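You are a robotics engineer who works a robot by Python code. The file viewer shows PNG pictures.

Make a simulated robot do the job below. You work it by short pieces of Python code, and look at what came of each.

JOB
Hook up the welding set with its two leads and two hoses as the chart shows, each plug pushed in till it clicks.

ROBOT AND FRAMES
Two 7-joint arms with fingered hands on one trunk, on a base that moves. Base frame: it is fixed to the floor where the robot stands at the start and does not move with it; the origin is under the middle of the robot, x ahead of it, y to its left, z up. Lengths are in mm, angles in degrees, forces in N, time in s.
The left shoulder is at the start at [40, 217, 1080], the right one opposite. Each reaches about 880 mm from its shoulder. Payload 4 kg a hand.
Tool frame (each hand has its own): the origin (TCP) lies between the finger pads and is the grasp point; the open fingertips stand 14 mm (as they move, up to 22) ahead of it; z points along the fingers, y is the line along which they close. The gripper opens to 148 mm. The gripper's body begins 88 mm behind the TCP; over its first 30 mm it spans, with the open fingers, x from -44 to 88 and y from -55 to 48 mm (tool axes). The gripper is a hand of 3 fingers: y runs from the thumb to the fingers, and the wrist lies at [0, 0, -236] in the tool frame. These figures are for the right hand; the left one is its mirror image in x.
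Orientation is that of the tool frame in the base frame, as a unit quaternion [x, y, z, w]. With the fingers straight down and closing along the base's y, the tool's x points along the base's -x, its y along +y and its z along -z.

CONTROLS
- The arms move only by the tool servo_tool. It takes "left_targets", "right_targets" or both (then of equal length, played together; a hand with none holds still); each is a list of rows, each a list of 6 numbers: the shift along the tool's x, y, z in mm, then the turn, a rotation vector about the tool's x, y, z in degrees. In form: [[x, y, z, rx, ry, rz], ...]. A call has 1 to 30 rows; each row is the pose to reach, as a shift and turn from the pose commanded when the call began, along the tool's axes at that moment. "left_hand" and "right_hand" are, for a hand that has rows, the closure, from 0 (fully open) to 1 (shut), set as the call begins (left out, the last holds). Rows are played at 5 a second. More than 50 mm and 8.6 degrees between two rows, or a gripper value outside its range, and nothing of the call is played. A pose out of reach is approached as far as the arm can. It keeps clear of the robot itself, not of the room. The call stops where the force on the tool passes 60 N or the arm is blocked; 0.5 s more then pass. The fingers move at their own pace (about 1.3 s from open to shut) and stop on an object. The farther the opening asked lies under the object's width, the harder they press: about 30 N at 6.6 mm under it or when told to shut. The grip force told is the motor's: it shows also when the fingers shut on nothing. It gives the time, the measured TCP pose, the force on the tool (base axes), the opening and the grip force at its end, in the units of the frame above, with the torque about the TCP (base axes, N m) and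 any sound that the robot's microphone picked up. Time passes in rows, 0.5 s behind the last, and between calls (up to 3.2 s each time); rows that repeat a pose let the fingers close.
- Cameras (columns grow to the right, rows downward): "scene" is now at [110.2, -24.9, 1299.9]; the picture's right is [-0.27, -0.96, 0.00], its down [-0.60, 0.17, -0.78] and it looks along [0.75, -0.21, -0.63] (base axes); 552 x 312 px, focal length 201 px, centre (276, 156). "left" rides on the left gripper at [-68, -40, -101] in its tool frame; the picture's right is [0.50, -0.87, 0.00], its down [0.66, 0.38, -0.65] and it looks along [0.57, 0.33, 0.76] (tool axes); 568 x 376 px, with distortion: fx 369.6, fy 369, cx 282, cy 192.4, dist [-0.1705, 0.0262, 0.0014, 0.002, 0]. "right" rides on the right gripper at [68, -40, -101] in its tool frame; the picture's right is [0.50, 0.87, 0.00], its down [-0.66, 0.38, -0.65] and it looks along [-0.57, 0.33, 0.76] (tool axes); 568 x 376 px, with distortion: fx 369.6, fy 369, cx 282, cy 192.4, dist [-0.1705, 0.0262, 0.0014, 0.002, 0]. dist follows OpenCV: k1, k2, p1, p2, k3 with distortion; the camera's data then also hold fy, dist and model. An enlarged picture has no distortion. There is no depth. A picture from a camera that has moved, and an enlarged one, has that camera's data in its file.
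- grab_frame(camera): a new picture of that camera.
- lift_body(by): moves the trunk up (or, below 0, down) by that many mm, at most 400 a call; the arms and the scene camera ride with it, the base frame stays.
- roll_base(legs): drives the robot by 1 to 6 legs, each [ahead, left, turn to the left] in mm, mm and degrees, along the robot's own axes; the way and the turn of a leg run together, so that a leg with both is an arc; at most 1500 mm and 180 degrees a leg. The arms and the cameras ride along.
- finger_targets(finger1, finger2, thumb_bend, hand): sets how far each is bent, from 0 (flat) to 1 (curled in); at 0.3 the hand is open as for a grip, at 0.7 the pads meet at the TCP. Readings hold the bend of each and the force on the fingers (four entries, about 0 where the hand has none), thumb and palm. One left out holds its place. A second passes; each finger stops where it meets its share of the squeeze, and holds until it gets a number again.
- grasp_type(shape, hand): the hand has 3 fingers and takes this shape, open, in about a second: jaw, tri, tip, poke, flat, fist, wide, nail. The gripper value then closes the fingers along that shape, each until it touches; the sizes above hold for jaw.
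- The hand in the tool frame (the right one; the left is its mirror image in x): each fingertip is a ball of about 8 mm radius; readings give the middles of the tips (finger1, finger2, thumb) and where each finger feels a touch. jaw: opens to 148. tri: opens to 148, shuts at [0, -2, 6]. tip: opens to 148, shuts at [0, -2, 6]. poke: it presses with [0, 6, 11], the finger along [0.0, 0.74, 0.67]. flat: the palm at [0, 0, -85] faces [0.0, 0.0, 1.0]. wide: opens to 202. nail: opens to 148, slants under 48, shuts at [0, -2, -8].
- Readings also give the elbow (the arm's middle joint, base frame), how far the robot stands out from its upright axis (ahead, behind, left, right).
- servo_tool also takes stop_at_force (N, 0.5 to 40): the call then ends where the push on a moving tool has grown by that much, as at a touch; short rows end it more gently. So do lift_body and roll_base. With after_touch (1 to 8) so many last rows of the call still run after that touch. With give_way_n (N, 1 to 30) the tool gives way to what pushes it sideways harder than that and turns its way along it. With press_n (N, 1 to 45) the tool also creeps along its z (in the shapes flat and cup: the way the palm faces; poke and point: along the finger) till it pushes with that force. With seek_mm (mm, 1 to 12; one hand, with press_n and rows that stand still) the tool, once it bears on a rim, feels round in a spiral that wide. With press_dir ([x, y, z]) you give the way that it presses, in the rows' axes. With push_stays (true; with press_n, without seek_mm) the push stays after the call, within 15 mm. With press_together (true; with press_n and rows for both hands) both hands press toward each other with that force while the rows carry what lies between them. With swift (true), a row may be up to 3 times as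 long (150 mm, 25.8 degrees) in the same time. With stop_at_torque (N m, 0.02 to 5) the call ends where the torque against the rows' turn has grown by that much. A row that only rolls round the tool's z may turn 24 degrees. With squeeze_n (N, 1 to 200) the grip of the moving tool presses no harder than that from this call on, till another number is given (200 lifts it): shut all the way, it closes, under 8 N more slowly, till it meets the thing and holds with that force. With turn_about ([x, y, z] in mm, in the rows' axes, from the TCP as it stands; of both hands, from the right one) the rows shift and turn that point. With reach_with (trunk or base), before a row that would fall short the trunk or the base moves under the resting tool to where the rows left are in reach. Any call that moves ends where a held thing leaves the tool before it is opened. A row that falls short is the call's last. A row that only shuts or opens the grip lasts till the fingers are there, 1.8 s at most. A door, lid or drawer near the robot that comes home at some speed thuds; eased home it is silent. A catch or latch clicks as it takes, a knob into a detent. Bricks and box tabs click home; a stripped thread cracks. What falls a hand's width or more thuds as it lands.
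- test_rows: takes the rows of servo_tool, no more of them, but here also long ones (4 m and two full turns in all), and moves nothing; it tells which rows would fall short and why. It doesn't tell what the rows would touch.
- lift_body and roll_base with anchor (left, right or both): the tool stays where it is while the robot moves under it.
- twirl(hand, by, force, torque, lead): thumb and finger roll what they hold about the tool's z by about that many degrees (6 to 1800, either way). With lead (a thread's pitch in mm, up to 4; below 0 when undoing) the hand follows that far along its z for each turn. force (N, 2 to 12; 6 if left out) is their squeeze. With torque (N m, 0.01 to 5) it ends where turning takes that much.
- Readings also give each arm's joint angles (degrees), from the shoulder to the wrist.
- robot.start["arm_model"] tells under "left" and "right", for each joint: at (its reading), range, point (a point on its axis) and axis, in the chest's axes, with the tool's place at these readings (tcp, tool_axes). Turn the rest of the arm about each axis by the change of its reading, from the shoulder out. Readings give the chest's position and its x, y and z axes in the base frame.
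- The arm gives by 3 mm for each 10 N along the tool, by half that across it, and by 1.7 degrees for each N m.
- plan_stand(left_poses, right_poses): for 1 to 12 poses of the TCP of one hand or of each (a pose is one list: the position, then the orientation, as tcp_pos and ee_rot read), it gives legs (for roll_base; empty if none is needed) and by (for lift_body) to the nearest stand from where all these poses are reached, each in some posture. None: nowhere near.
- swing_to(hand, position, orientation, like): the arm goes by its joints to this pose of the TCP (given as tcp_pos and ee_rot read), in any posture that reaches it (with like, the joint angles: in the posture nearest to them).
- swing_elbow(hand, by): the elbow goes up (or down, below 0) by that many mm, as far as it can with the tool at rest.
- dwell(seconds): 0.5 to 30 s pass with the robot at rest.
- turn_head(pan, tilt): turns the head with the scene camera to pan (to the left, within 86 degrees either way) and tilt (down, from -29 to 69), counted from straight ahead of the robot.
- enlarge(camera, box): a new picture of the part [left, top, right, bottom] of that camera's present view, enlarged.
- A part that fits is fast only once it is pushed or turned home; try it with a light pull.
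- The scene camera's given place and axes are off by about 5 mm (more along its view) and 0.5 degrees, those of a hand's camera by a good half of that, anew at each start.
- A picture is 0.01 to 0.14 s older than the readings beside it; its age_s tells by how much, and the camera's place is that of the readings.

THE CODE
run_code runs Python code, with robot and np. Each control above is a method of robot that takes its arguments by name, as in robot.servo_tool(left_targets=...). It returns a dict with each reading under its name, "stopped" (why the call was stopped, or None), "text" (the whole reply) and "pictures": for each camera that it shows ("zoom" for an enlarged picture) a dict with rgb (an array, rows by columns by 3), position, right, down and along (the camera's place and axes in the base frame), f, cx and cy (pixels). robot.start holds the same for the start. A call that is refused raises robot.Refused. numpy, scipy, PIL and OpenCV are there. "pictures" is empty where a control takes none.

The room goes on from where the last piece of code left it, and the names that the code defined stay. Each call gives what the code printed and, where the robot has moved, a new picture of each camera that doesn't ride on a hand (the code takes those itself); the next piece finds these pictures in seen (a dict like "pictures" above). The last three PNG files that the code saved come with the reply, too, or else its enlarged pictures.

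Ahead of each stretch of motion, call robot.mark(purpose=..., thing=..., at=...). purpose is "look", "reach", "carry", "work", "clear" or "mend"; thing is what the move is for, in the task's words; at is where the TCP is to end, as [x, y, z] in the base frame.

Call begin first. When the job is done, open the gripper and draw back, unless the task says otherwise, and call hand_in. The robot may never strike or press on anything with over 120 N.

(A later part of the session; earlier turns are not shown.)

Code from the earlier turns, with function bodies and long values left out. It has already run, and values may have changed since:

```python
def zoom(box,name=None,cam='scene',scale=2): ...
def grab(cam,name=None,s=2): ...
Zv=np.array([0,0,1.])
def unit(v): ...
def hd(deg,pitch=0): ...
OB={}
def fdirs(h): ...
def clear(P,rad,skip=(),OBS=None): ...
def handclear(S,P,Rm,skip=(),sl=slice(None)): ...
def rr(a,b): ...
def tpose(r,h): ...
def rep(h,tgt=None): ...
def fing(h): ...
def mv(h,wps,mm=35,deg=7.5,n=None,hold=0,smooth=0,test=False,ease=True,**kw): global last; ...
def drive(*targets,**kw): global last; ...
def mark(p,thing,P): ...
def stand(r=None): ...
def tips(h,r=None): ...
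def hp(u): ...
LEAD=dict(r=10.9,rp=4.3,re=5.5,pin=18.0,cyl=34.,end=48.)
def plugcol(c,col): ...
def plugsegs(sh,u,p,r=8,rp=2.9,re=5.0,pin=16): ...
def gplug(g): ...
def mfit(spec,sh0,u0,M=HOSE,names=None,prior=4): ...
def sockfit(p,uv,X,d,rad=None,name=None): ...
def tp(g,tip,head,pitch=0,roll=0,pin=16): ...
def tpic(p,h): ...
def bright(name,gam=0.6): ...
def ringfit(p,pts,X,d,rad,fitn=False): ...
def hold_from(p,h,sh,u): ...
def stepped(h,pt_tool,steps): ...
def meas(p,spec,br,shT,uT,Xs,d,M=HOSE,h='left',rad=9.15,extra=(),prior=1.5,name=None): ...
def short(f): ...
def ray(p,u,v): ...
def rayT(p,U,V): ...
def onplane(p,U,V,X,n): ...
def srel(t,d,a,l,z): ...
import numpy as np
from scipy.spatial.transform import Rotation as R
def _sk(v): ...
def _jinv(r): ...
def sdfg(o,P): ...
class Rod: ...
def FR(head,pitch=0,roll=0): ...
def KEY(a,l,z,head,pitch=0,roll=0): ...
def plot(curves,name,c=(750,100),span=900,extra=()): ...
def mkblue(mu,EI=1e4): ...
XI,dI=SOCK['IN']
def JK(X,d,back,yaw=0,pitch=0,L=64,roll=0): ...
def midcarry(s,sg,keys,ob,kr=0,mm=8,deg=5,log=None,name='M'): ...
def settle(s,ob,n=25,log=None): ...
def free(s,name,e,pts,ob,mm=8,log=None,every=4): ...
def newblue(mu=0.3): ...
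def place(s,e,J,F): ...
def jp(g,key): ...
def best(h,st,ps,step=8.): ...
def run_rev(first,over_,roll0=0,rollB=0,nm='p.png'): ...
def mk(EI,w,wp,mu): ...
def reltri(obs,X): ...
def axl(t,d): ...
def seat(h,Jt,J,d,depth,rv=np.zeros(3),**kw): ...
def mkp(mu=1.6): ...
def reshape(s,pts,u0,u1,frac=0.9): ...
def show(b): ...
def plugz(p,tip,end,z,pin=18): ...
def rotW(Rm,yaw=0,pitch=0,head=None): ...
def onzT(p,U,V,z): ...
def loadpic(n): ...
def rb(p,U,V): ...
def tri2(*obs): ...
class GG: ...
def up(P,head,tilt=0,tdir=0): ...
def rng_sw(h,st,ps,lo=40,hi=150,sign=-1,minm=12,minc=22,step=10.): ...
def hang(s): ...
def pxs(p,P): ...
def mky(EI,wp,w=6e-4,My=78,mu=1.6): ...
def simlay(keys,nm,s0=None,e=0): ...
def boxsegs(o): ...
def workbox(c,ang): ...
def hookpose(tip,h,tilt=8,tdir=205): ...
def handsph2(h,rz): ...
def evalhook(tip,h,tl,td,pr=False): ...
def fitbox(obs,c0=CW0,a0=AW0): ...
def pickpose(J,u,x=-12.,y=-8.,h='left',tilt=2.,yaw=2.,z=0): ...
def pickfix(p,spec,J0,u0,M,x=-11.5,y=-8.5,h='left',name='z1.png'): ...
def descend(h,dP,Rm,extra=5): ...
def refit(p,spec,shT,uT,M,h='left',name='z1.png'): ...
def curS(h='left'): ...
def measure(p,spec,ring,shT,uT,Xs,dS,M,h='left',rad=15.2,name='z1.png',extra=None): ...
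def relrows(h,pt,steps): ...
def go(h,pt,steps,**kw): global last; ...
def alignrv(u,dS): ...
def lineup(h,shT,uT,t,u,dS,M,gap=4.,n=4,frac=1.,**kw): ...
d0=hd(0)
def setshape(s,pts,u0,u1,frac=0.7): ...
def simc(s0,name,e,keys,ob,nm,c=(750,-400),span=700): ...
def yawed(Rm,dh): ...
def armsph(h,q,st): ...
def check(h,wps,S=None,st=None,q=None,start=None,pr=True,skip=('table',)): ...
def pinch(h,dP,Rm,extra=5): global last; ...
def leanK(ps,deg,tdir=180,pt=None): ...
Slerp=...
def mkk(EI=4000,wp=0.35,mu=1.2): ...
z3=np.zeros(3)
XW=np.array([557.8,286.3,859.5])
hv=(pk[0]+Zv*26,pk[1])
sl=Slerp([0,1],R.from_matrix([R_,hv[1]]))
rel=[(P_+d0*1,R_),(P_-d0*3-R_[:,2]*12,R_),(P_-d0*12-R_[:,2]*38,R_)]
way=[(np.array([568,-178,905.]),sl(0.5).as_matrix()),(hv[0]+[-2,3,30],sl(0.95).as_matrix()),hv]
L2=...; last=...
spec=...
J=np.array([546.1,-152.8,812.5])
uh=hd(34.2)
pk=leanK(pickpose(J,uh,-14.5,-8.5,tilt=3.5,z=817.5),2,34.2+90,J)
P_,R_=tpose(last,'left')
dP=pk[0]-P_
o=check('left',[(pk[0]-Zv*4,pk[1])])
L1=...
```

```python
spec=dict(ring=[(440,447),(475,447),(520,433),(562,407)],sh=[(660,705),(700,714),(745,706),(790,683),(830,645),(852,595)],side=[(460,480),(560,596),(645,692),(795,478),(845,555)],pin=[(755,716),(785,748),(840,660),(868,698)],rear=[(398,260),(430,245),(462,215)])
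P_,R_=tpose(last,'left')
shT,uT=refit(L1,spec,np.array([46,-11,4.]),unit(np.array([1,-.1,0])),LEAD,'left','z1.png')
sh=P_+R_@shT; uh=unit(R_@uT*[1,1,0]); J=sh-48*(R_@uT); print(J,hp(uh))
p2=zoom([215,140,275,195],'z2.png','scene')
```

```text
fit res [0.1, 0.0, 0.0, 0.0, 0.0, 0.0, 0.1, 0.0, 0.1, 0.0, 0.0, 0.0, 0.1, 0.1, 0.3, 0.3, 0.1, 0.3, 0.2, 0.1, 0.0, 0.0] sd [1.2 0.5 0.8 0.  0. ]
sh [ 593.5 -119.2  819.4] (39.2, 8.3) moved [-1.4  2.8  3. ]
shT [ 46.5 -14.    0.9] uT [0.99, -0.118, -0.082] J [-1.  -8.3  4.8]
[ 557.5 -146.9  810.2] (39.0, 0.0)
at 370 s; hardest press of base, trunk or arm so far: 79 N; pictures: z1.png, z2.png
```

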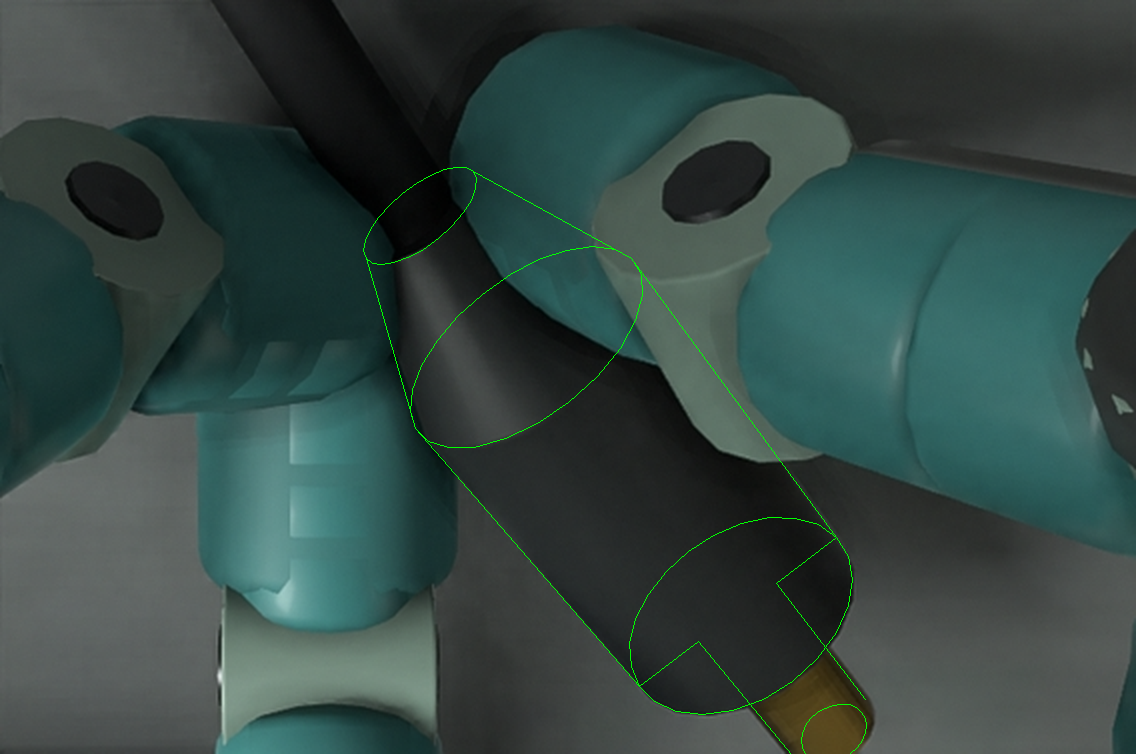

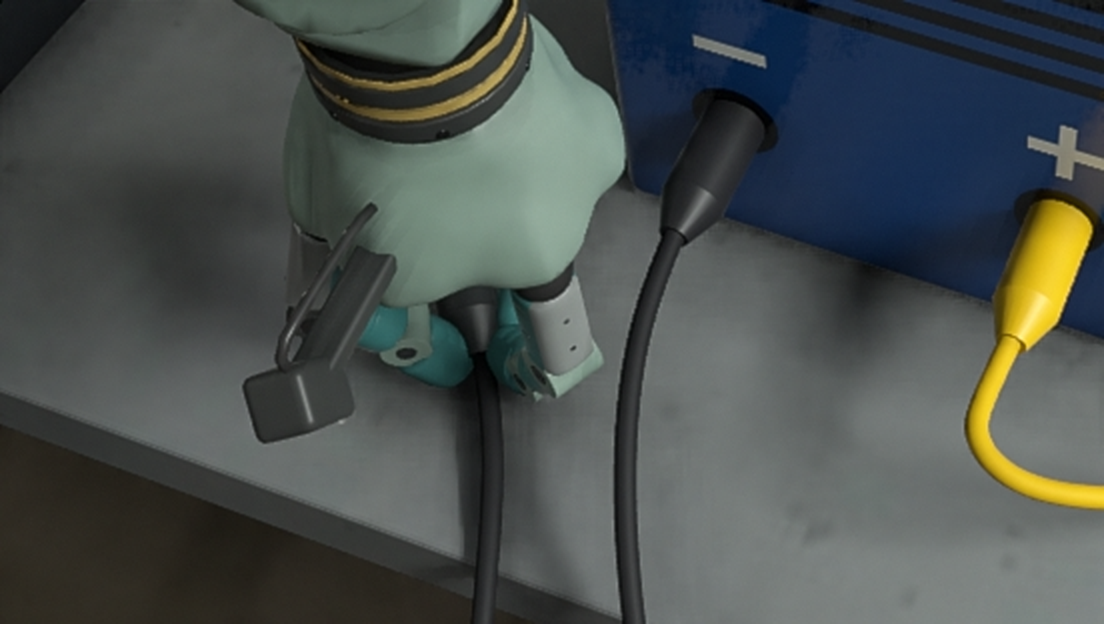

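```python
J=np.array([557.3,-147.,811.5]); uh=hd(38)
pk=leanK(pickpose(J,uh,-16.5,-8.5,tilt=2,z=817),1,38+90,J)
Sx=handsph2('left',{k:(r_,6.) for k,r_ in zip(fdirs('left'),(31,31,29))})
o=check('left',[pk],S=Sx); print(pk[0]-P_)
if o['ok'] and o['hand'][0]>5:
    mark('mend','black lead plug: regrip on its barrel',pk[0])
    tr=pk[0]-P_; rv_=np.degrees(R.from_matrix(pk[1]@R_.T).as_rotvec())
    go('left',z3,[(z3,z3),(Zv*1,z3),(tr*0.3+Zv*1,rv_*0.3),(tr*0.7+Zv*1,rv_*0.7),(tr+Zv*0.5,rv_)],left_hand=0.71)
    L2=zoom([200,60,470,239],'z1.png','left')
```

```text
check {'err': 0.0, 'arm': (24.2, 'inverter', 12, 1), 'hand': (9.7, 'inverter', 11, 1), 'marg': 31} [  84.   52. -116.  105.   95.  -71.   24.] sw 111
[13.2  9.4  1.9]
left stop None t 372.5 P [ 575.9 -143.4  819.3] F [-0.5  1.  -0.4] T [ 0.  -0.  -0.1] q [  84.   53. -116.  106.   94.  -71.   25.] sw 111 elbow [ 404.   43. 1192.] 
  >> left joints allow a turn about the tool's z of: [190.0, -150.0]
  >> hardest press of base, trunk or arm so far: 79 N
  >> stops so far: 2
left tips [[-25.9, 14.8, 6.3], [25.5, 15.1, 6.2], [0.3, -30.2, 6.5]] bend [0.58, 0.58, 0.59] ff [0.1, 0.0, 0.0, 0.0, 0.1, 0.0] w 42.5 gf 0.0
at 372 s; hardest press of base, trunk or arm so far: 79 N; pictures: scene, z1.png
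```

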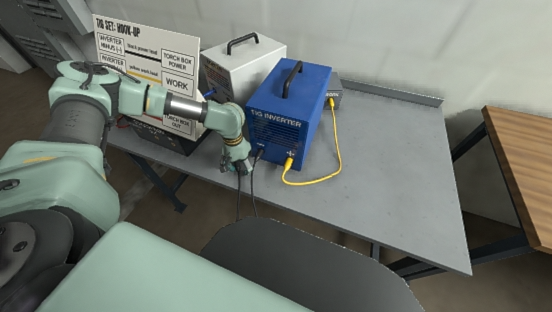

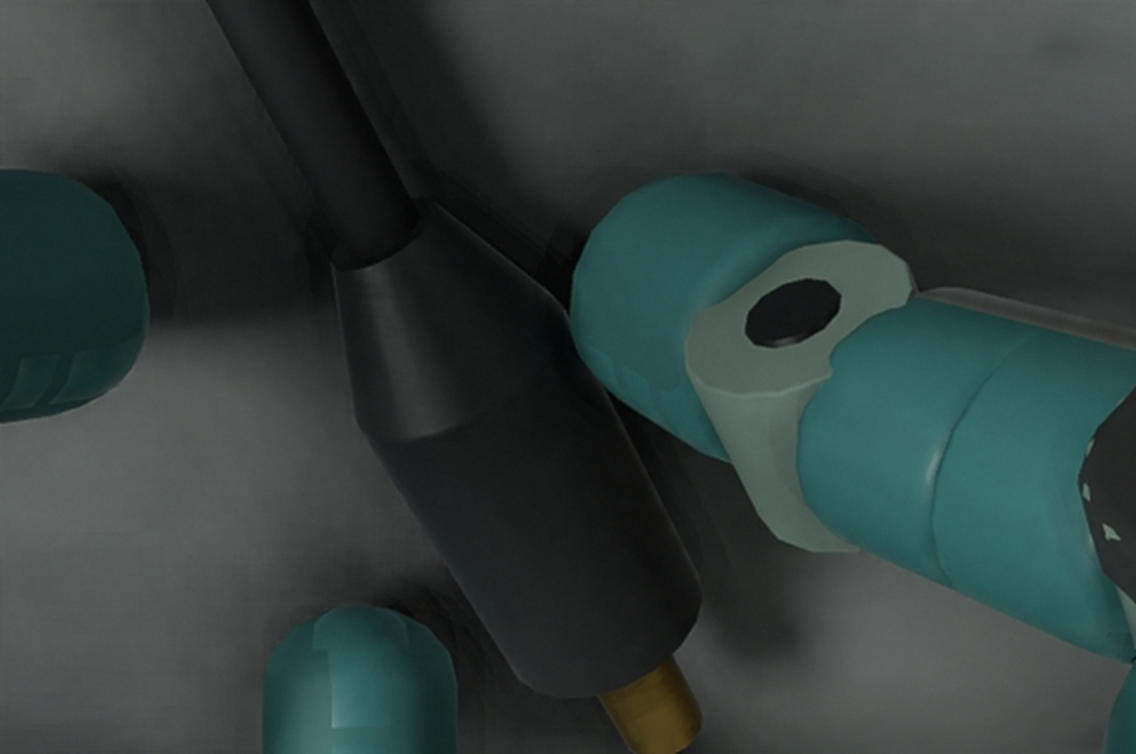

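```python
spec=dict(ring=[(375,441),(410,441),(450,430),(490,410)],sh=[(525,687),(560,697),(600,694),(645,676),(682,643),(700,605)],side=[(385,470),(450,572),(510,670),(600,385),(650,480),(695,570)],pin=[(604,706),(625,742),(680,668),(698,705)],rear=[(333,262),(355,269),(390,256),(415,228),(430,200)])
P_,R_=tpose(last,'left')
shT,uT=refit(L2,spec,np.array([31,-10,7.]),unit(np.array([1,0,0])),LEAD,'left','z1.png')
sh=P_+R_@shT; uh=unit(R_@uT*[1,1,0]); J=sh-48*(R_@uT); print(J,hp(uh),tips('left'))
```

```text
fit res [0.2, 0.1, 0.1, 0.1, 0.1, 0.1, 0.0, 0.1, 0.0, 0.1, 0.2, 0.1, 0.1, 0.2, 0.0, 0.1, 0.2, 0.2, 0.4, 0.2, 0.4, 0.1, 0.1, 0.4, 0.1] sd [0.8 0.4 0.7 0.  0. ]
sh [ 595.  -119.   814.2] (35.2, 4.4) moved [0.5 0.5 0.9]
shT [ 31.7 -10.1   6.1] uT [0.999, 0.021, -0.044] J [-16.2 -11.1   8.2]
[ 556.6 -144.1  810.3] (35.2, 0.0) [array([ 564.1, -170.7,  812.5]), array([ 605.6, -140.4,  814.3]), array([ 558.5, -118.9,  812.2])]
at 372 s; hardest press of base, trunk or arm so far: 79 N; pictures: z1.png
```

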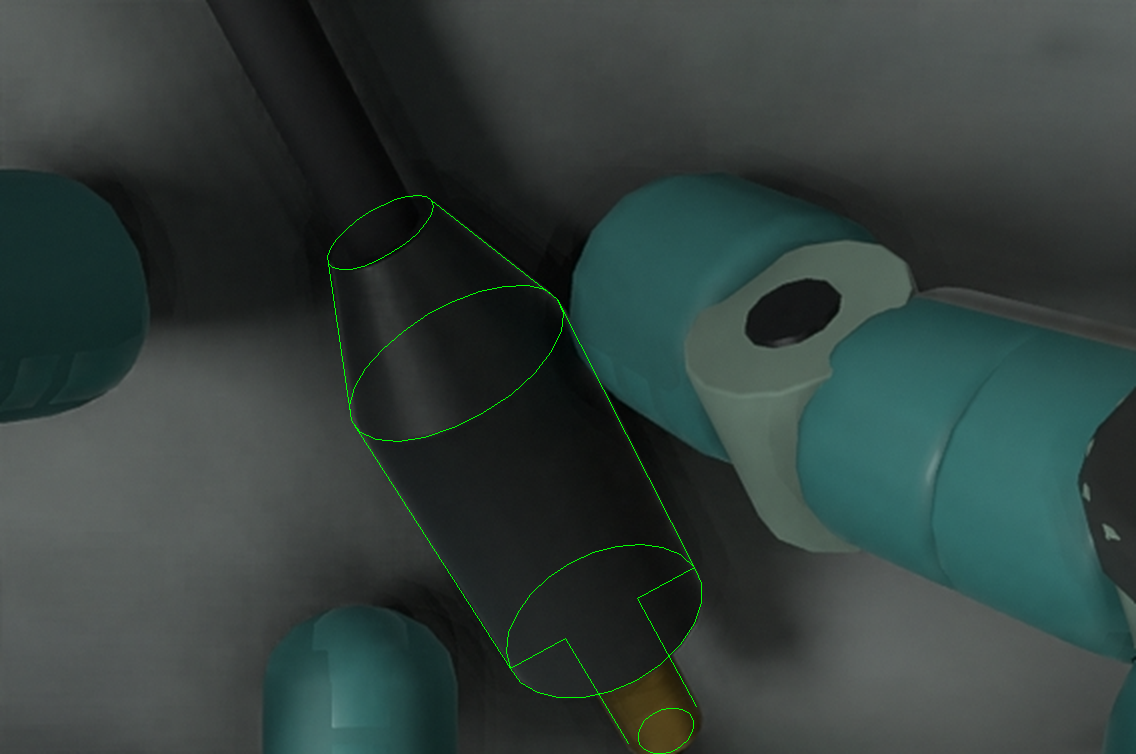

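```python
pk=leanK(pickpose(np.array([J[0],J[1],811.5]),uh,-16.3,-8.5,tilt=2,yaw=3,z=816),1,35+90,J)
tr=pk[0]-P_; rv_=np.degrees(R.from_matrix(pk[1]@R_.T).as_rotvec()); print(tr,rv_)
mark('mend','black lead plug: regrip on its barrel',pk[0])
th_=tr*[1,1,0]
go('left',z3,[(th_*0.7-Zv*1,rv_*0.7),(th_-Zv*3,rv_),(th_-Zv*5.5,rv_),(th_-Zv*8,rv_)],stop_at_force=2.5)
zt=min(t_[2] for t_ in tips('left')); print(zt)
if last['stopped'] and 'force on the tool changed' in last['stopped'] and zt<812:
    last=robot.servo_tool(left_targets=[[0,0,0,0,0,0],[0,0,0.6,0,0,0]]+[[0,0,1.2,0,0,0]]*5,left_hand=1.0,squeeze_n=30); rep('left'); fing('left')
    L1=zoom([200,110,430,262],'z1.png','left')
```

```text
[-1.   1.  -3.1] [ 0.4  0.1 -4.1]
left stop stopped in row 4 (left hand): the force on the tool changed by as much as was asked; the commanded pose now lies on the row's line, as far along as the tool got t 373.8 P [ 574.9 -142.7  817. ] F [0.3 0.2 1.1] T [-0.1  0.  -0. ] q [  84.   53. -116.  106.   94.  -72.   21.] sw 111 elbow [ 410.   41. 1192.] 
  >> left_touch: [[-27.1, 10.3, 14.5], -, -]
  >> left joints allow a turn about the tool's z of: [190.0, -150.0]
  >> hardest press of base, trunk or arm so far: 79 N
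  >> stops so far: 2
  >> stopped in row 4 (left hand): the force on the tool changed by as much as was asked; the commanded pose now lies on the row's line, as far along as the tool got
left tips [[-25.9, 14.8, 6.3], [25.5, 15.1, 6.2], [0.3, -30.2, 6.5]] bend [0.58, 0.58, 0.59] ff [1.3, 0.0, 0.1, 0.1, 0.0, 0.0] w 42.1 gf 0.1
809.9697197994582
left stop None t 376.0 P [ 574.1 -142.   816.7] F [-1.   0.5  0.2] T [-0.  0. -0.] q [  84.   53. -116.  106.   93.  -72.   21.] sw 111 elbow [ 406.   42. 1190.] 
  >> left_mean force: [-0.09, 0.24, -0.01]
  >> left_touch: [[-3.3, 4.7, 2.8], [2.6, 4.2, 1.7], [1.1, -16.0, 3.9]]
  >> right_mean force: [-0.09, 0.05, -0.05]
  >> left joints allow a turn about the tool's z of: [190.0, -150.0]
  >> hardest press of base, trunk or arm so far: 79 N
  >> stops so far: 2
left tips [[-5.6, 5.5, 2.3], [5.2, 7.6, 0.0], [-0.1, -21.5, 4.9]] bend [0.72, 0.72, 0.62] ff [28.1, 26.3, 0.0, 0.1, 29.3, 0.0] w 24.0 gf 30.1
at 376 s; hardest press of base, trunk or arm so far: 79 N; pictures: scene, z1.png
```

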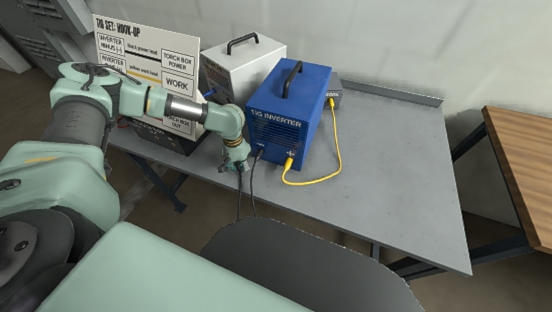

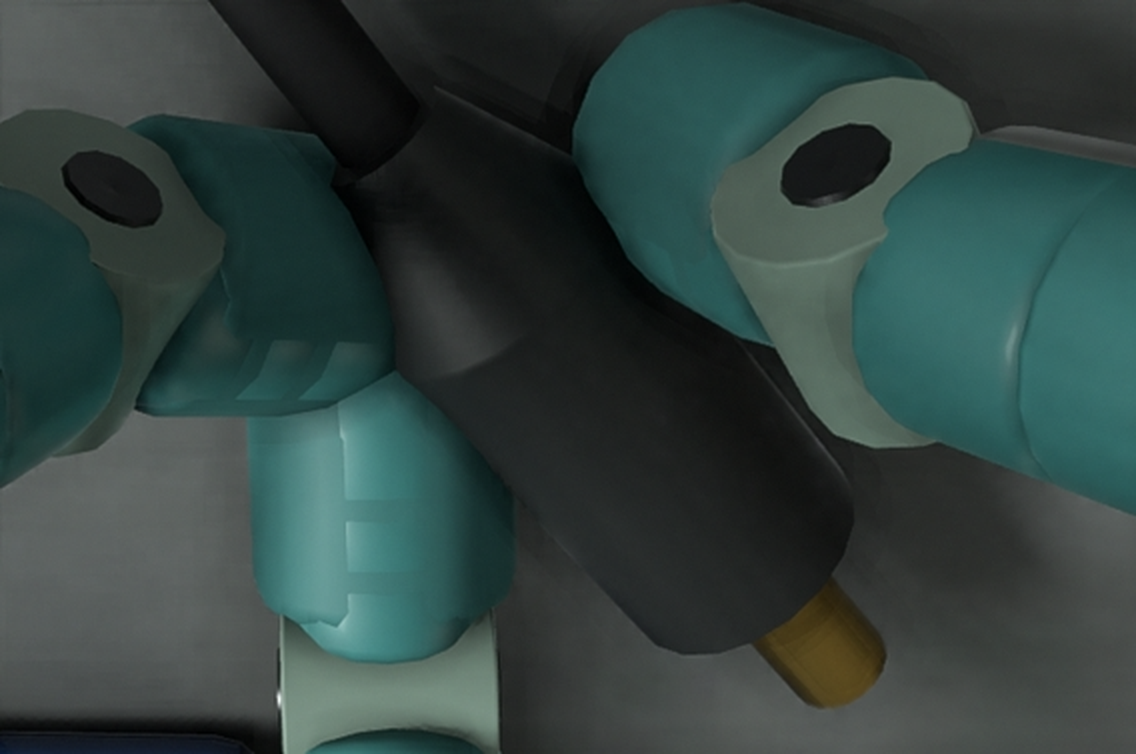

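```python
spec=dict(ring=[(420,380),(460,373),(495,357),(522,337)],sh=[(660,647),(700,654),(750,644),(795,617),(832,575),(852,525),(848,485)],side=[(440,412),(540,525),(645,635),(755,358),(800,415),(838,463)],pin=[(760,648),(800,695),(843,585),(878,635)],tiprim=[(825,708),(860,698),(882,668)],rear=[(355,183),(390,160),(420,125),(437,90)])
shT,uT=refit(L1,spec,np.array([37,-11,4.]),unit(np.array([1,-.12,0])),LEAD,'left','z1.png')
gK=GG('left',shT,uT); S=curS('left')
def leaned(ps,dS,deg,gp=np.array([1.,-7,4])):
    Q=R.from_rotvec(np.cross(Zv,-dS)*np.radians(deg)).as_matrix(); G=ps[0]+ps[1]@gp; return G-Q@ps[1]@gp,Q@ps[1]
for ln in (0,10,15,20):
    ps=leaned(gK.pose(XW,dI,0),dI,ln); print(ln,ps[0].round(0),handclear(S,*ps))
ps=leaned(gK.pose(XW,dI,0),dI,18); ps0=gK.pose(XW-dI*35,dI,0)
for st_ in [(126,40,0),(90,40,0),(60,40,0),(90,100,0),(90,160,0),(126,120,-20),(140,200,-40)]:
    s4=(*st_,stand()[3]); print(st_,[(s,m,c) for s,q_,m,c in rng_sw('left',s4,ps,step=20)],[(s,m,c) for s,q_,m,c in rng_sw('left',s4,ps0,step=20)])
```

```text
fit res [0.3, 0.3, 0.5, 0.7, 0.4, 0.1, 0.2, 0.2, 0.0, 0.2, 0.0, 0.7, 0.8, 0.5, 0.4, 0.4, 0.5, 0.2, 0.2, 0.7, 0.3, 0.2, 0.5, 0.4, 0.3, 1.5, 0.9, 1.0] sd [0.5 0.2 0.5 0.  0. ]
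sh [ 603.8 -115.8  811.7] (40.6, 8.3) moved [ 4.3 -0.3 -1.4]
shT [40.4 -8.5  5.5] uT [0.985, -0.138, -0.105] J [-6.8 -1.9 10.6]
0 [517. 285. 869.] (-11.0, 'torch', 12)
10 [517. 285. 869.] (-2.7, 'torch', 11)
15 [516. 285. 869.] (1.2, 'torch', 11)
20 [516. 285. 869.] (5.4, 'torch', 11)
(126, 40, 0) [(60, 13, 107), (80, 13, 107), (100, 13, 107), (120, 13, 107)] [(80, 20, 75), (100, 20, 75), (120, 14, 75)]
(90, 40, 0) [(60, 20, 107), (80, 20, 107), (100, 20, 107), (120, 14, 107)] [(60, 14, 75), (80, 28, 75), (100, 28, 75), (120, 16, 75)]
(60, 40, 0) [(60, 26, 107), (80, 26, 107), (100, 26, 107), (120, 15, 107)] [(60, 17, 75), (80, 35, 75), (100, 35, 75), (120, 17, 75)]
(90, 100, 0) [(60, 20, 107), (80, 20, 107), (100, 20, 107), (120, 16, 107)] [(60, 16, 75), (80, 28, 75), (100, 28, 75), (120, 18, 75)]
(90, 160, 0) [(60, 22, 107), (80, 22, 107), (100, 22, 107), (120, 18, 107)] [(60, 19, 75), (80, 30, 75), (100, 30, 75), (120, 20, 75)]
(126, 120, -20) [] []
(140, 200, -40) [] []
at 376 s; hardest press of base, trunk or arm so far: 79 N; pictures: z1.png
```

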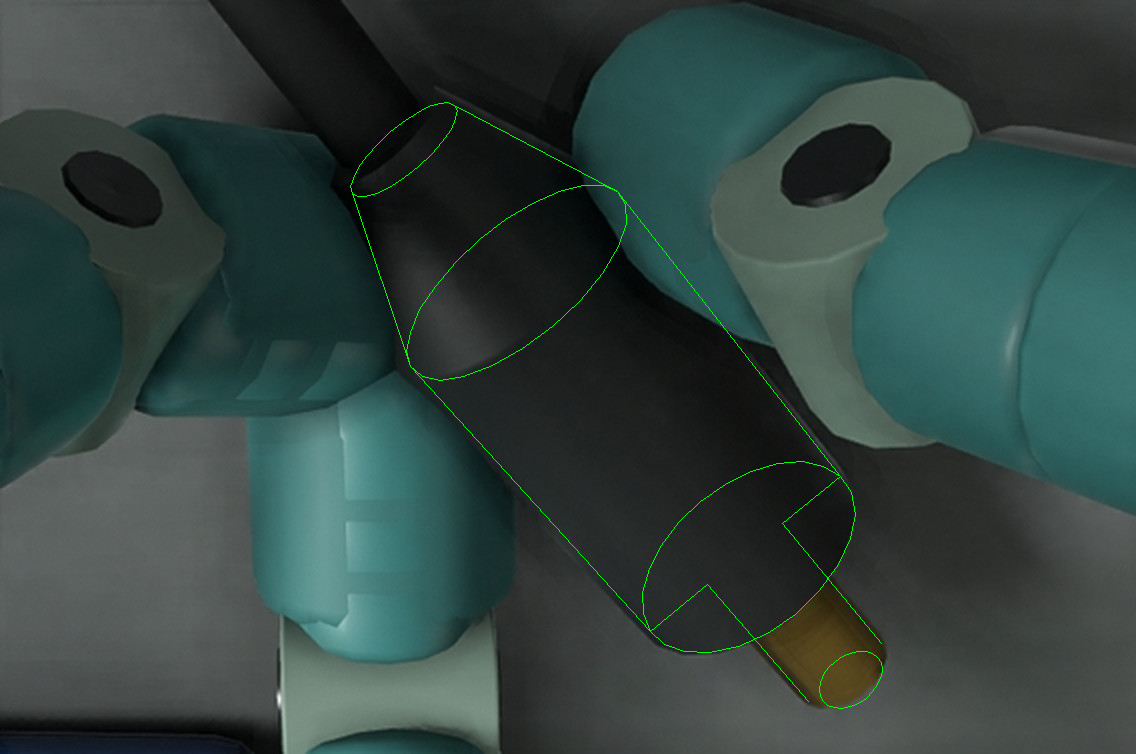

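```python
from PIL import Image
def brt(p,name,g=0.55,k=1.5):
    a=np.clip((np.asarray(p['rgb'],float)/255)**g*k,0,1); Image.fromarray((a*255).astype('uint8')).resize((a.shape[1]*2,a.shape[0]*2),Image.LANCZOS).save(name)
brt(L1,'z1.png',0.9,2.6)
```

```text
at 376 s; hardest press of base, trunk or arm so far: 79 N; pictures: z1.png
```

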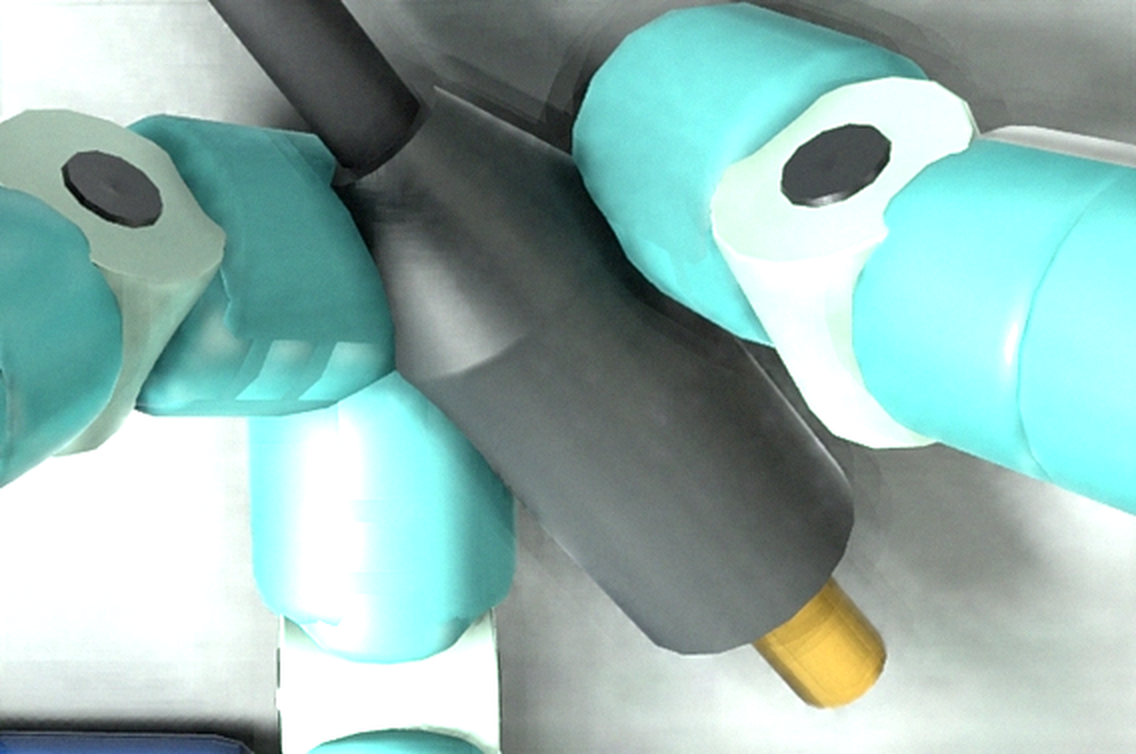

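```python
spec=dict(ring=[(420,380),(460,373),(495,357),(522,337)],sh=[(660,647),(700,654),(750,644),(795,617),(832,575),(852,525),(848,485)],side=[(440,412),(540,525),(645,635),(755,358),(800,415),(838,463)],pin=[(760,648),(800,695),(843,585),(878,635)],tiprim=[(825,708),(860,698),(882,668)],rear=[(437,90),(338,185)])
shT,uT=refit(L1,spec,np.array([37,-11,4.]),unit(np.array([1,-.12,0])),LEAD,'left','z1.png')
gK=GG('left',shT,uT)
for ln in (0,10,15,20):
    ps=leaned(gK.pose(XW,dI,0),dI,ln); print(ln,ps[0].round(0),handclear(S,*ps))
print(OB['torch'],OB['chartbase'])
```

```text
fit res [0.1, 0.0, 0.0, 0.1, 0.1, 0.0, 0.1, 0.1, 0.0, 0.1, 0.2, 0.2, 0.1, 0.0, 0.1, 0.1, 0.1, 0.0, 0.2, 0.5, 0.0, 0.1, 0.0, 0.1, 0.1, 0.0] sd [0.9 0.3 0.8 0.  0. ]
sh [ 598.6 -117.8  815.9] (40.0, 5.5) moved [-1.  -2.3  2.8]
shT [35.1 -9.5  1.1] uT [0.99, -0.13, -0.057] J [-12.5  -3.3   3.8]
0 [522. 283. 863.] (-12.9, 'torch', 11)
10 [521. 283. 862.] (-5.4, 'torch', 11)
15 [521. 283. 862.] (-1.3, 'torch', 11)
20 [520. 283. 862.] (3.0, 'torch', 11)
('b', array([651.2, 192.6, 867.5]), array([[ 0.,  1.,  0.],
       [ 1., -0.,  0.],
       [ 0.,  0.,  1.]]), array([129.1,  98. ,  63.5])) ('b', array([649.2, 194.4, 933. ]), array([[ 0.,  1.,  0.],
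       [ 1., -0.,  0.],
       [ 0.,  0.,  1.]]), array([210.2,  95.5,   3. ]))
at 376 s; hardest press of base, trunk or arm so far: 79 N; pictures: z1.png
```

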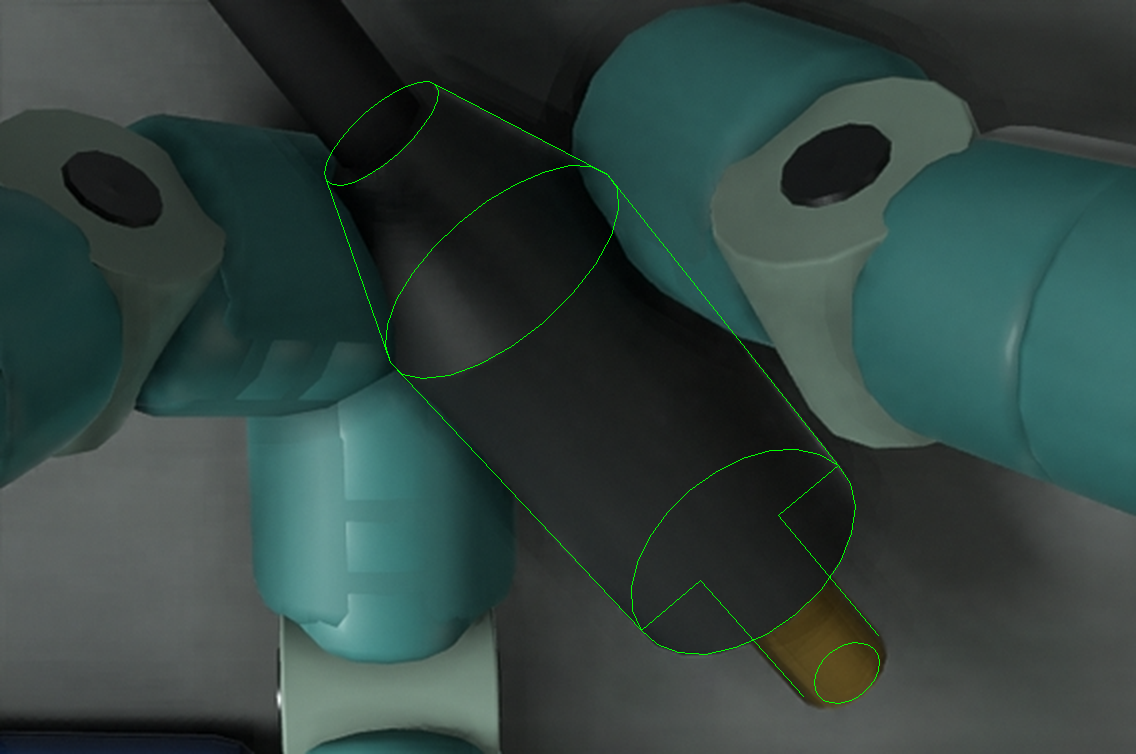

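```python
keys=[KEY(558,-150,826,38,5.5,-1),KEY(540,-150,852,22,6,0),KEY(508,-138,862,-4,7,0)]
wps=[jp(gK,k) for k in keys]
P_,R_=tpose(last,'left'); print(wps[0][0]-P_, rr(R_,wps[0][1]),wps[-1][0])
o=check('left',wps)
st2=(75,-28,0,stand()[3]); 
ps=leaned(gK.pose(XW,dI,0),dI,22); print([(s,m,c) for s,q_,m,c in rng_sw('left',st2,ps,step=20)])
if o['ok'] and o['hand'][0]>5:
    mark('carry','black lead plug to TORCH BOX POWER',wps[-1][0])
    mv('left',wps,mm=18,deg=6.5)
    fing('left')
    L1=zoom([200,110,430,262],None,'left'); brt(L1,'z1.png',0.9,1.8)
    p2=zoom([170,130,330,260],'z2.png','scene')
```

```text
[-3.8 -4.6 13.6] 1.8299236808893085 [ 519.3 -143.7  866.6]
check {'err': 0.1, 'arm': (30.3, 'inverter', 12, 0), 'hand': (17.2, 'inverter', 11, 0), 'marg': 22} [  89.   61. -116.  122.   93.  -78.  -13.] sw 108
[(40, 22, 120), (60, 22, 120), (80, 22, 120), (100, 22, 120)]
left stop None t 378.4 P [ 517.6 -144.4  865.8] F [-0.2 -0.3 -0.5] T [-0. -0. -0.] q [  88.   62. -115.  123.   93.  -79.  -12.] sw 107 elbow [ 366.   76. 1213.] err [-1.7 -0.7 -0.8] 0.37
  >> left_touch: [[-5.2, 2.5, 2.7], [0.6, 3.8, 2.5], [-0.1, -17.3, 4.1]]
  >> left joints allow a turn about the tool's z of: [160.0, -180.0]
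  >> hardest press of base, trunk or arm so far: 79 N
  >> stops so far: 2
left tips [[-8.0, 5.7, 3.0], [3.1, 7.1, -1.0], [-0.1, -21.5, 4.9]] bend [0.71, 0.73, 0.62] ff [26.1, 24.4, 0.1, 0.0, 33.1, 0.0] w 23.4 gf 30.3
at 379 s; hardest press of base, trunk or arm so far: 79 N; pictures: scene, z1.png, z2.png
```

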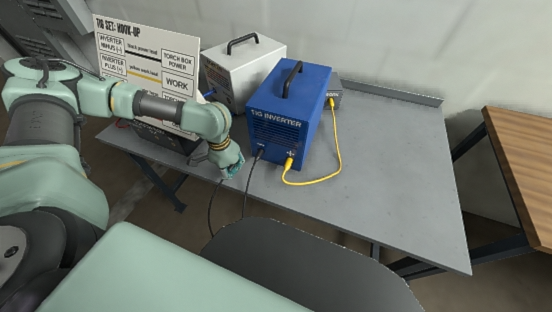

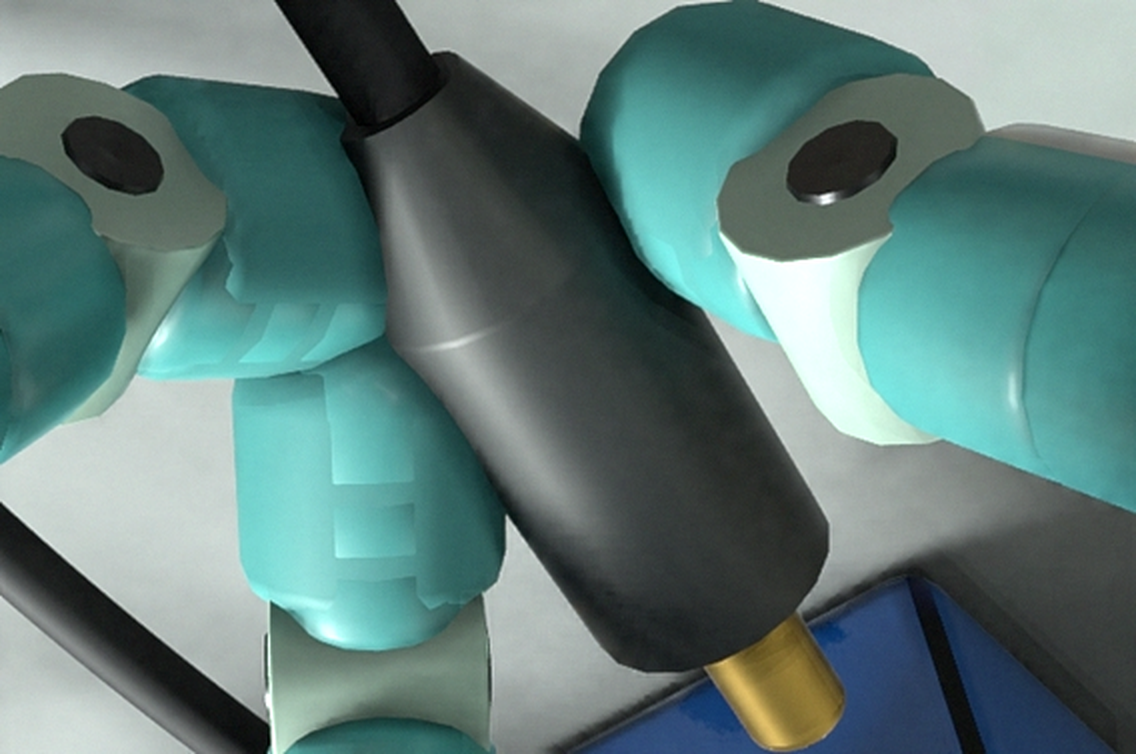

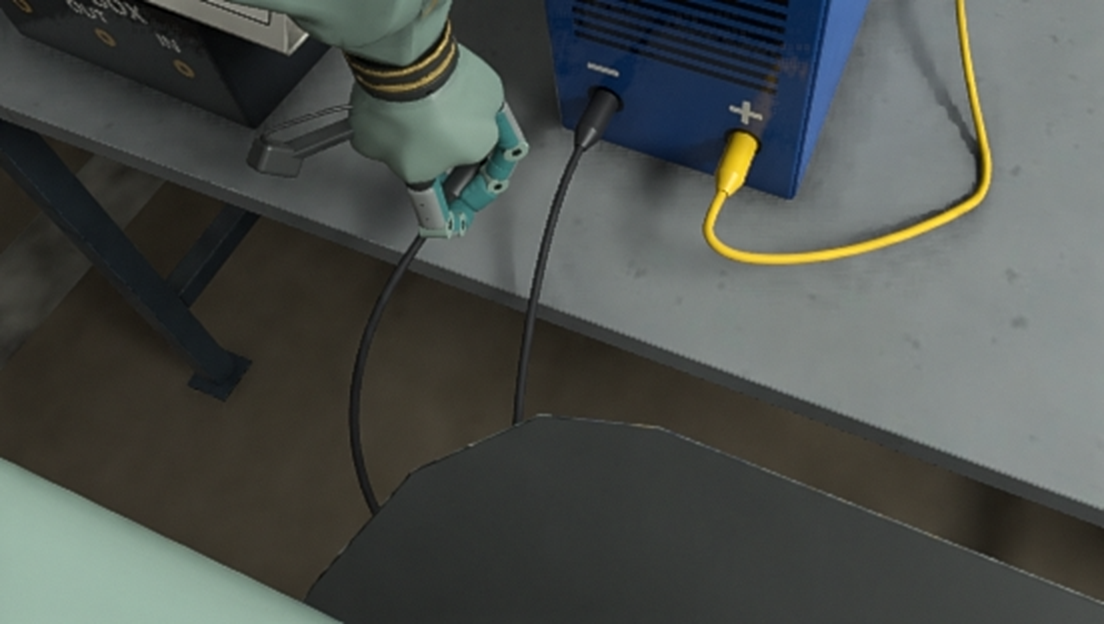

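```python
st=stand(); q=np.array(last['left_joint angles']); P_,R_=tpose(last,'left'); S=curS('left')
route=[(st[0],st[1],st[2]),(72,st[1]+90,0),(72,-22,0)]
worst=[]
for A_,B_ in zip(route[:-1],route[1:]):
    for f in np.linspace(0,1,12):
        s_=np.array(A_)*(1-f)+np.array(B_)*f; SS,W=armsph('left',q,(*s_,st[3])); 
        worst.append((round(clear(SS[:,:3],SS[:,3])[0]),round(handclear(S,P_+[s_[0]-st[0],s_[1]-st[1],0],R_,skip=('table',))[0])))
print(worst)
if min(min(w) for w in worst)>20:
    mark('carry','black lead plug to TORCH BOX POWER',P_+[72-st[0],-22-st[1],0])
    drive(route[1],route[2])
    rep('left'); fing('left'); print(stand())
    L0=grab('left'); brt(L0,'z1.png',0.9,1.5)
```

```text
[(101, 75), (107, 69), (113, 63), (117, 58), (116, 54), (115, 51), (115, 49), (115, 48), (116, 50), (117, 52), (119, 56), (121, 57), (121, 57), (118, 49), (119, 39), (120, 40), (121, 41), (122, 42), (124, 44), (125, 45), (126, 46), (127, 48), (129, 49), (130, 50)]
stand [  69.9  -17.5    0.  1230.5] None chest [  73.9  -17.5 1230.5] [0.0037, 0.0004, 1.0] []
left stop None t 382.2 P [460.5 288.5 864.1] F [ 0.7 -0.5 -1.3] T [-0.  -0.1  0.1] q [  88.   62. -116.  123.   92.  -79.  -12.] sw 108 elbow [ 308.  502. 1217.] 
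  >> left_touch: [[-5.3, 2.2, 3.1], [1.4, 2.2, 2.5], [-0.1, -18.3, 4.6]]
  >> hardest press of base, trunk or arm so far: 79 N
  >> stops so far: 2
left tips [[-7.5, 3.4, 2.7], [0.9, 6.1, -0.9], [0.0, -22.8, 4.8]] bend [0.71, 0.73, 0.61] ff [21.6, 25.9, 0.0, 0.0, 34.6, 0.0] w 23.4 gf 30.2
(np.float64(69.85918852625238), np.float64(-17.513568872833993), np.float64(0.00606099721650466), np.float64(1230.5))
at 382 s; hardest press of base, trunk or arm so far: 79 N; pictures: scene, z1.png
```

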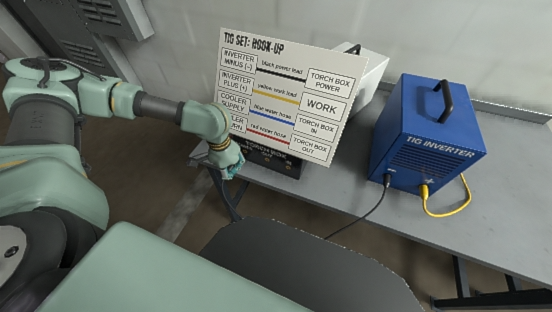

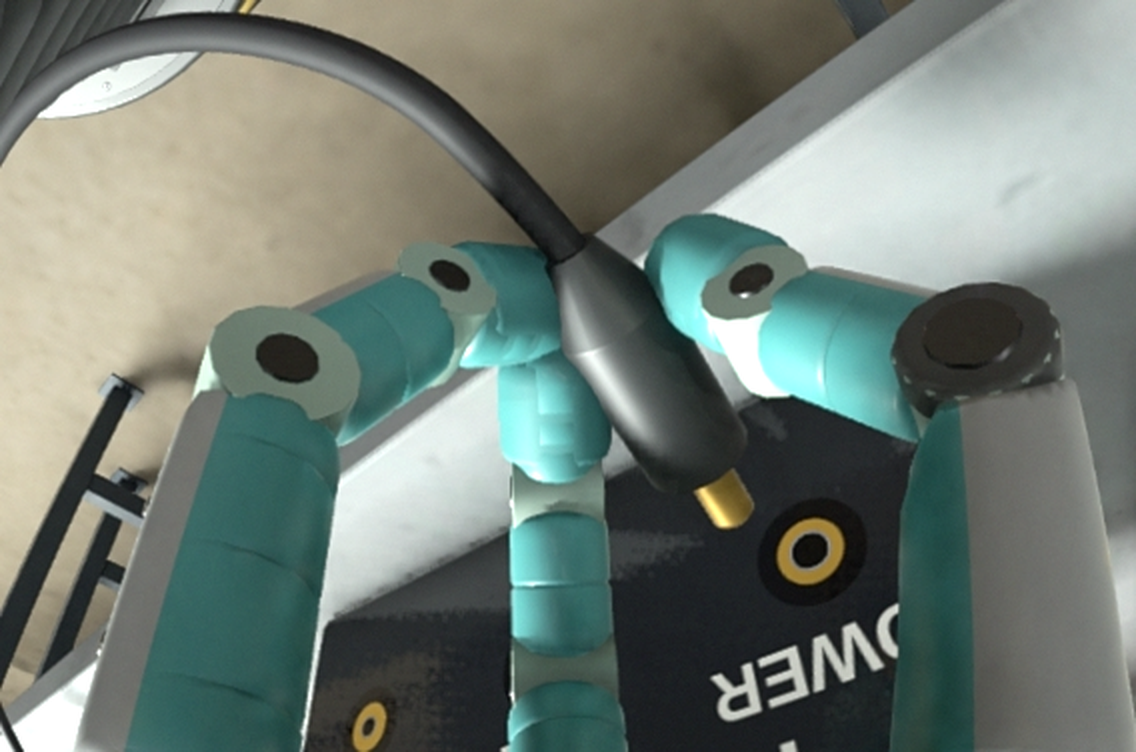

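```python
L1=zoom([230,105,470,310],None,'left'); brt(L1,'z1.png',0.9,1.8); print(L1['rgb'].shape)
```

```text
(377, 568, 3)
at 382 s; hardest press of base, trunk or arm so far: 79 N; pictures: z1.png
```

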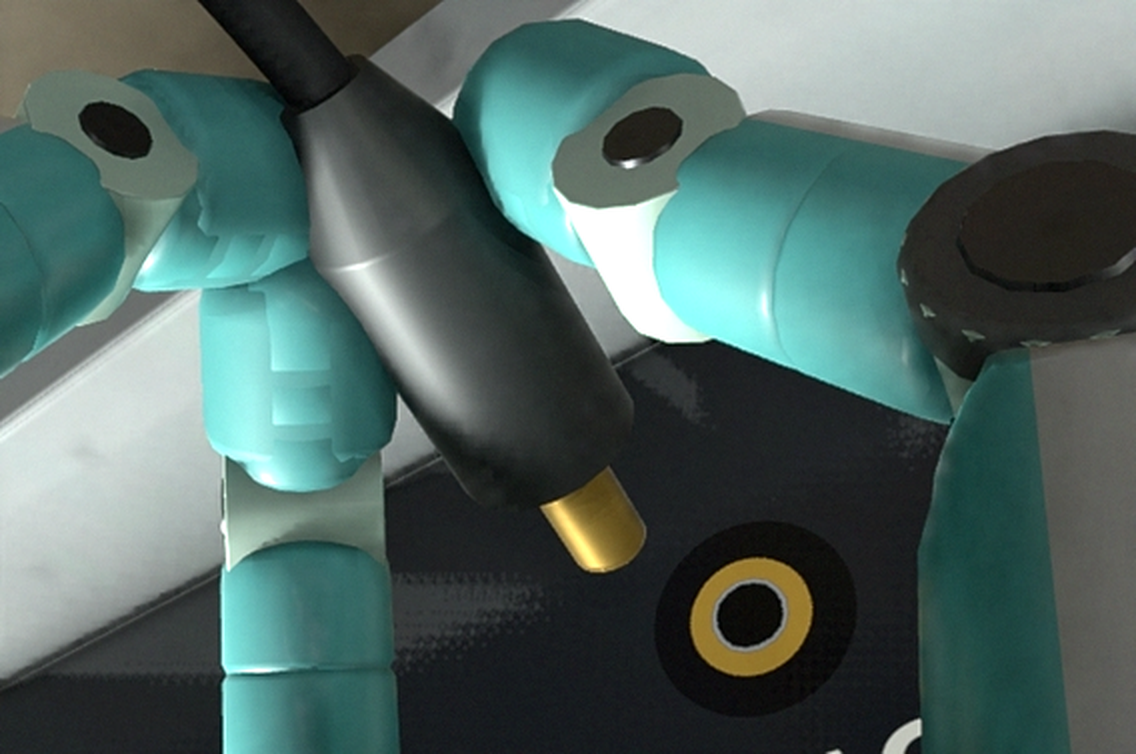

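```python
spec=dict(ring=[(332,269),(365,265),(400,250),(430,228),(448,207)],sh=[(482,502),(510,508),(541,505),(578,490),(608,466),(628,436),(633,410)],side=[(345,300),(400,392),(465,490),(548,255),(590,330),(625,392)],pin=[(547,518),(574,561),(617,478),(641,518)],tiprim=[(600,572),(626,563),(644,540)],rear=[(283,115),(358,57)])
ring=[(655,625),(668,578),(705,540),(765,521),(815,533),(848,570),(856,612),(843,660),(805,700),(750,717),(700,704),(665,668)]
shT,uT,t,u,Xs=measure(L1,spec,ring,shT,unit(uT+[0,0.15,0]),XW,dI,LEAD)
gK=GG('left',shT,uT); S=curS('left')
for ln in (0,10,20,25,30):
    ps=leaned(gK.pose(Xs,dI,0),dI,ln); print(ln,ps[0].round(0),handclear(S,*ps))
```

```text
fit res [0.1, 0.3, 0.3, 0.1, 0.6, 0.2, 0.1, 0.1, 0.2, 0.2, 0.0, 0.1, 0.5, 0.1, 0.1, 0.1, 0.2, 0.2, 0.4, 0.5, 0.5, 0.5, 0.0, 0.1, 0.1, 0.0, 0.1] sd [0.6 0.3 0.5 0.  0. ]
sh [494.  288.  869.4] (350.4, 14.3) moved [-1.1 -1.6  2.7]
shT [34.5 -7.8 -1.6] uT [0.983, -0.03, -0.181] J [-12.7  -6.4   7.1]
ring [557.1 283.3 860.5] (357.3, 0.0) rms 0.13
tip rel socket: along -45.9 left -0.3 up 13.4 | yaw -6.9 pitch 14.3
0 [522. 278. 865.] (-21.3, 'torch', 12)
10 [522. 278. 865.] (-11.0, 'torch', 11)
20 [521. 278. 865.] (-3.3, 'torch', 11)
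25 [521. 278. 865.] (0.9, 'torch', 11)
30 [520. 278. 864.] (5.3, 'torch', 11)
at 382 s; hardest press of base, trunk or arm so far: 79 N; pictures: z1.png
```

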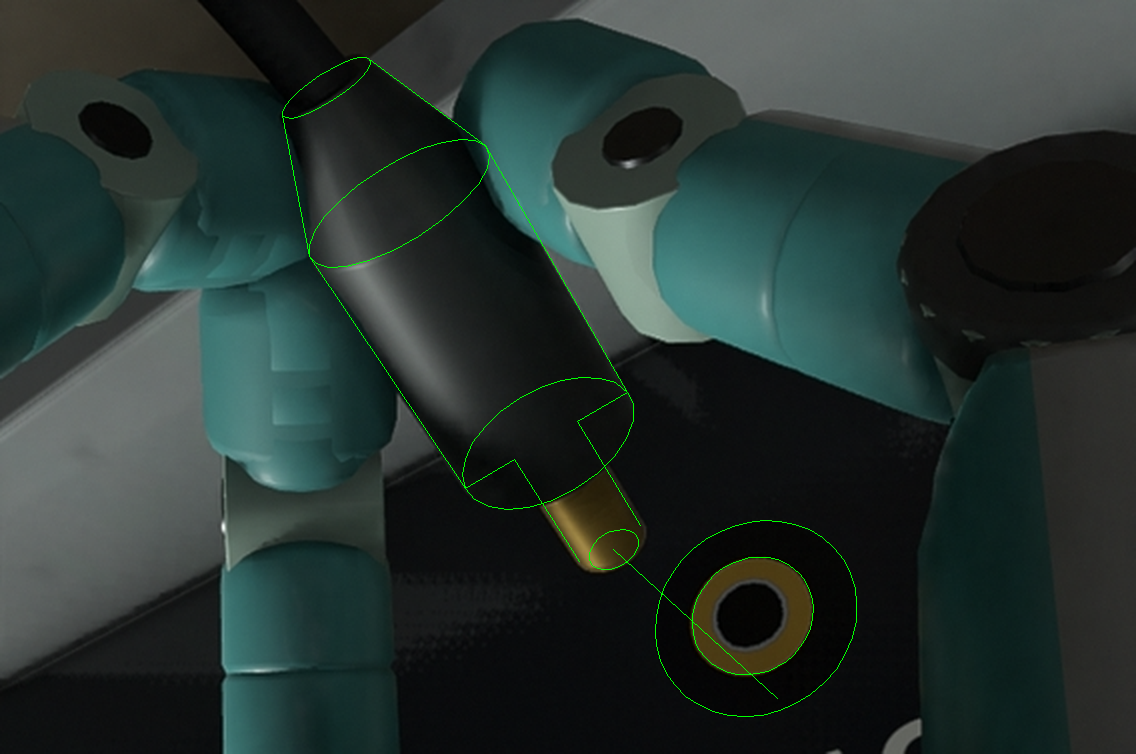

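```python
dIn=unit(hd(-2.7-4)+Zv*np.tan(np.radians(9)))
tr=-t-dI*3.5-Zv*1.0; rv_=alignrv(u,dIn); lat=tr-dI*(tr@dI)
P_,R_=tpose(last,'left'); tipT=shT+uT*18
Q=R.from_rotvec(np.radians(rv_)).as_matrix(); Pn=P_+R_@tipT+tr-Q@R_@tipT
o=check('left',[(Pn,Q@R_),(Pn+dI*8,Q@R_)])
if o['ok']:
    mark('carry','black lead plug to TORCH BOX POWER',Pn)
    fr=[0.25,0.55,0.8,0.95,1.0]
    go('left',tipT,[(lat*min(1,f*1.25)+dI*(tr@dI)*f,rv_*min(1,f*1.25)) for f in fr])
    L1=zoom([260,170,450,296],None,'left'); brt(L1,'z1.png',0.8,2.0)
```

```text
check {'err': 0.1, 'arm': (60.1, 'board', 12, 3), 'hand': (0.5, 'board', 13, 3), 'marg': 26} [  88.   53. -115.  107.  104.  -79.  -20.] sw 109
left stop None t 383.6 P [501.6 284.6 854.1] F [-0.4  0.2  0.1] T [-0.  -0.   0.1] q [  88.   55. -114.  110.  103.  -79.  -19.] sw 108 elbow [ 342.  476. 1210.] 
  >> left_touch: [[-5.2, 2.6, 3.2], [0.8, 1.7, 3.2], [-0.1, -17.6, 3.9]]
  >> left joints allow a turn about the tool's z of: [150.0, -190.0]
  >> hardest press of base, trunk or arm so far: 79 N
  >> stops so far: 2
left tips [[-7.5, 3.4, 2.7], [0.9, 6.1, -0.9], [0.0, -22.8, 4.8]] bend [0.71, 0.73, 0.61] ff [21.4, 26.0, 0.0, 0.0, 34.9, 0.1] w 23.5 gf 30.2
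at 384 s; hardest press of base, trunk or arm so far: 79 N; pictures: scene, z1.png
```

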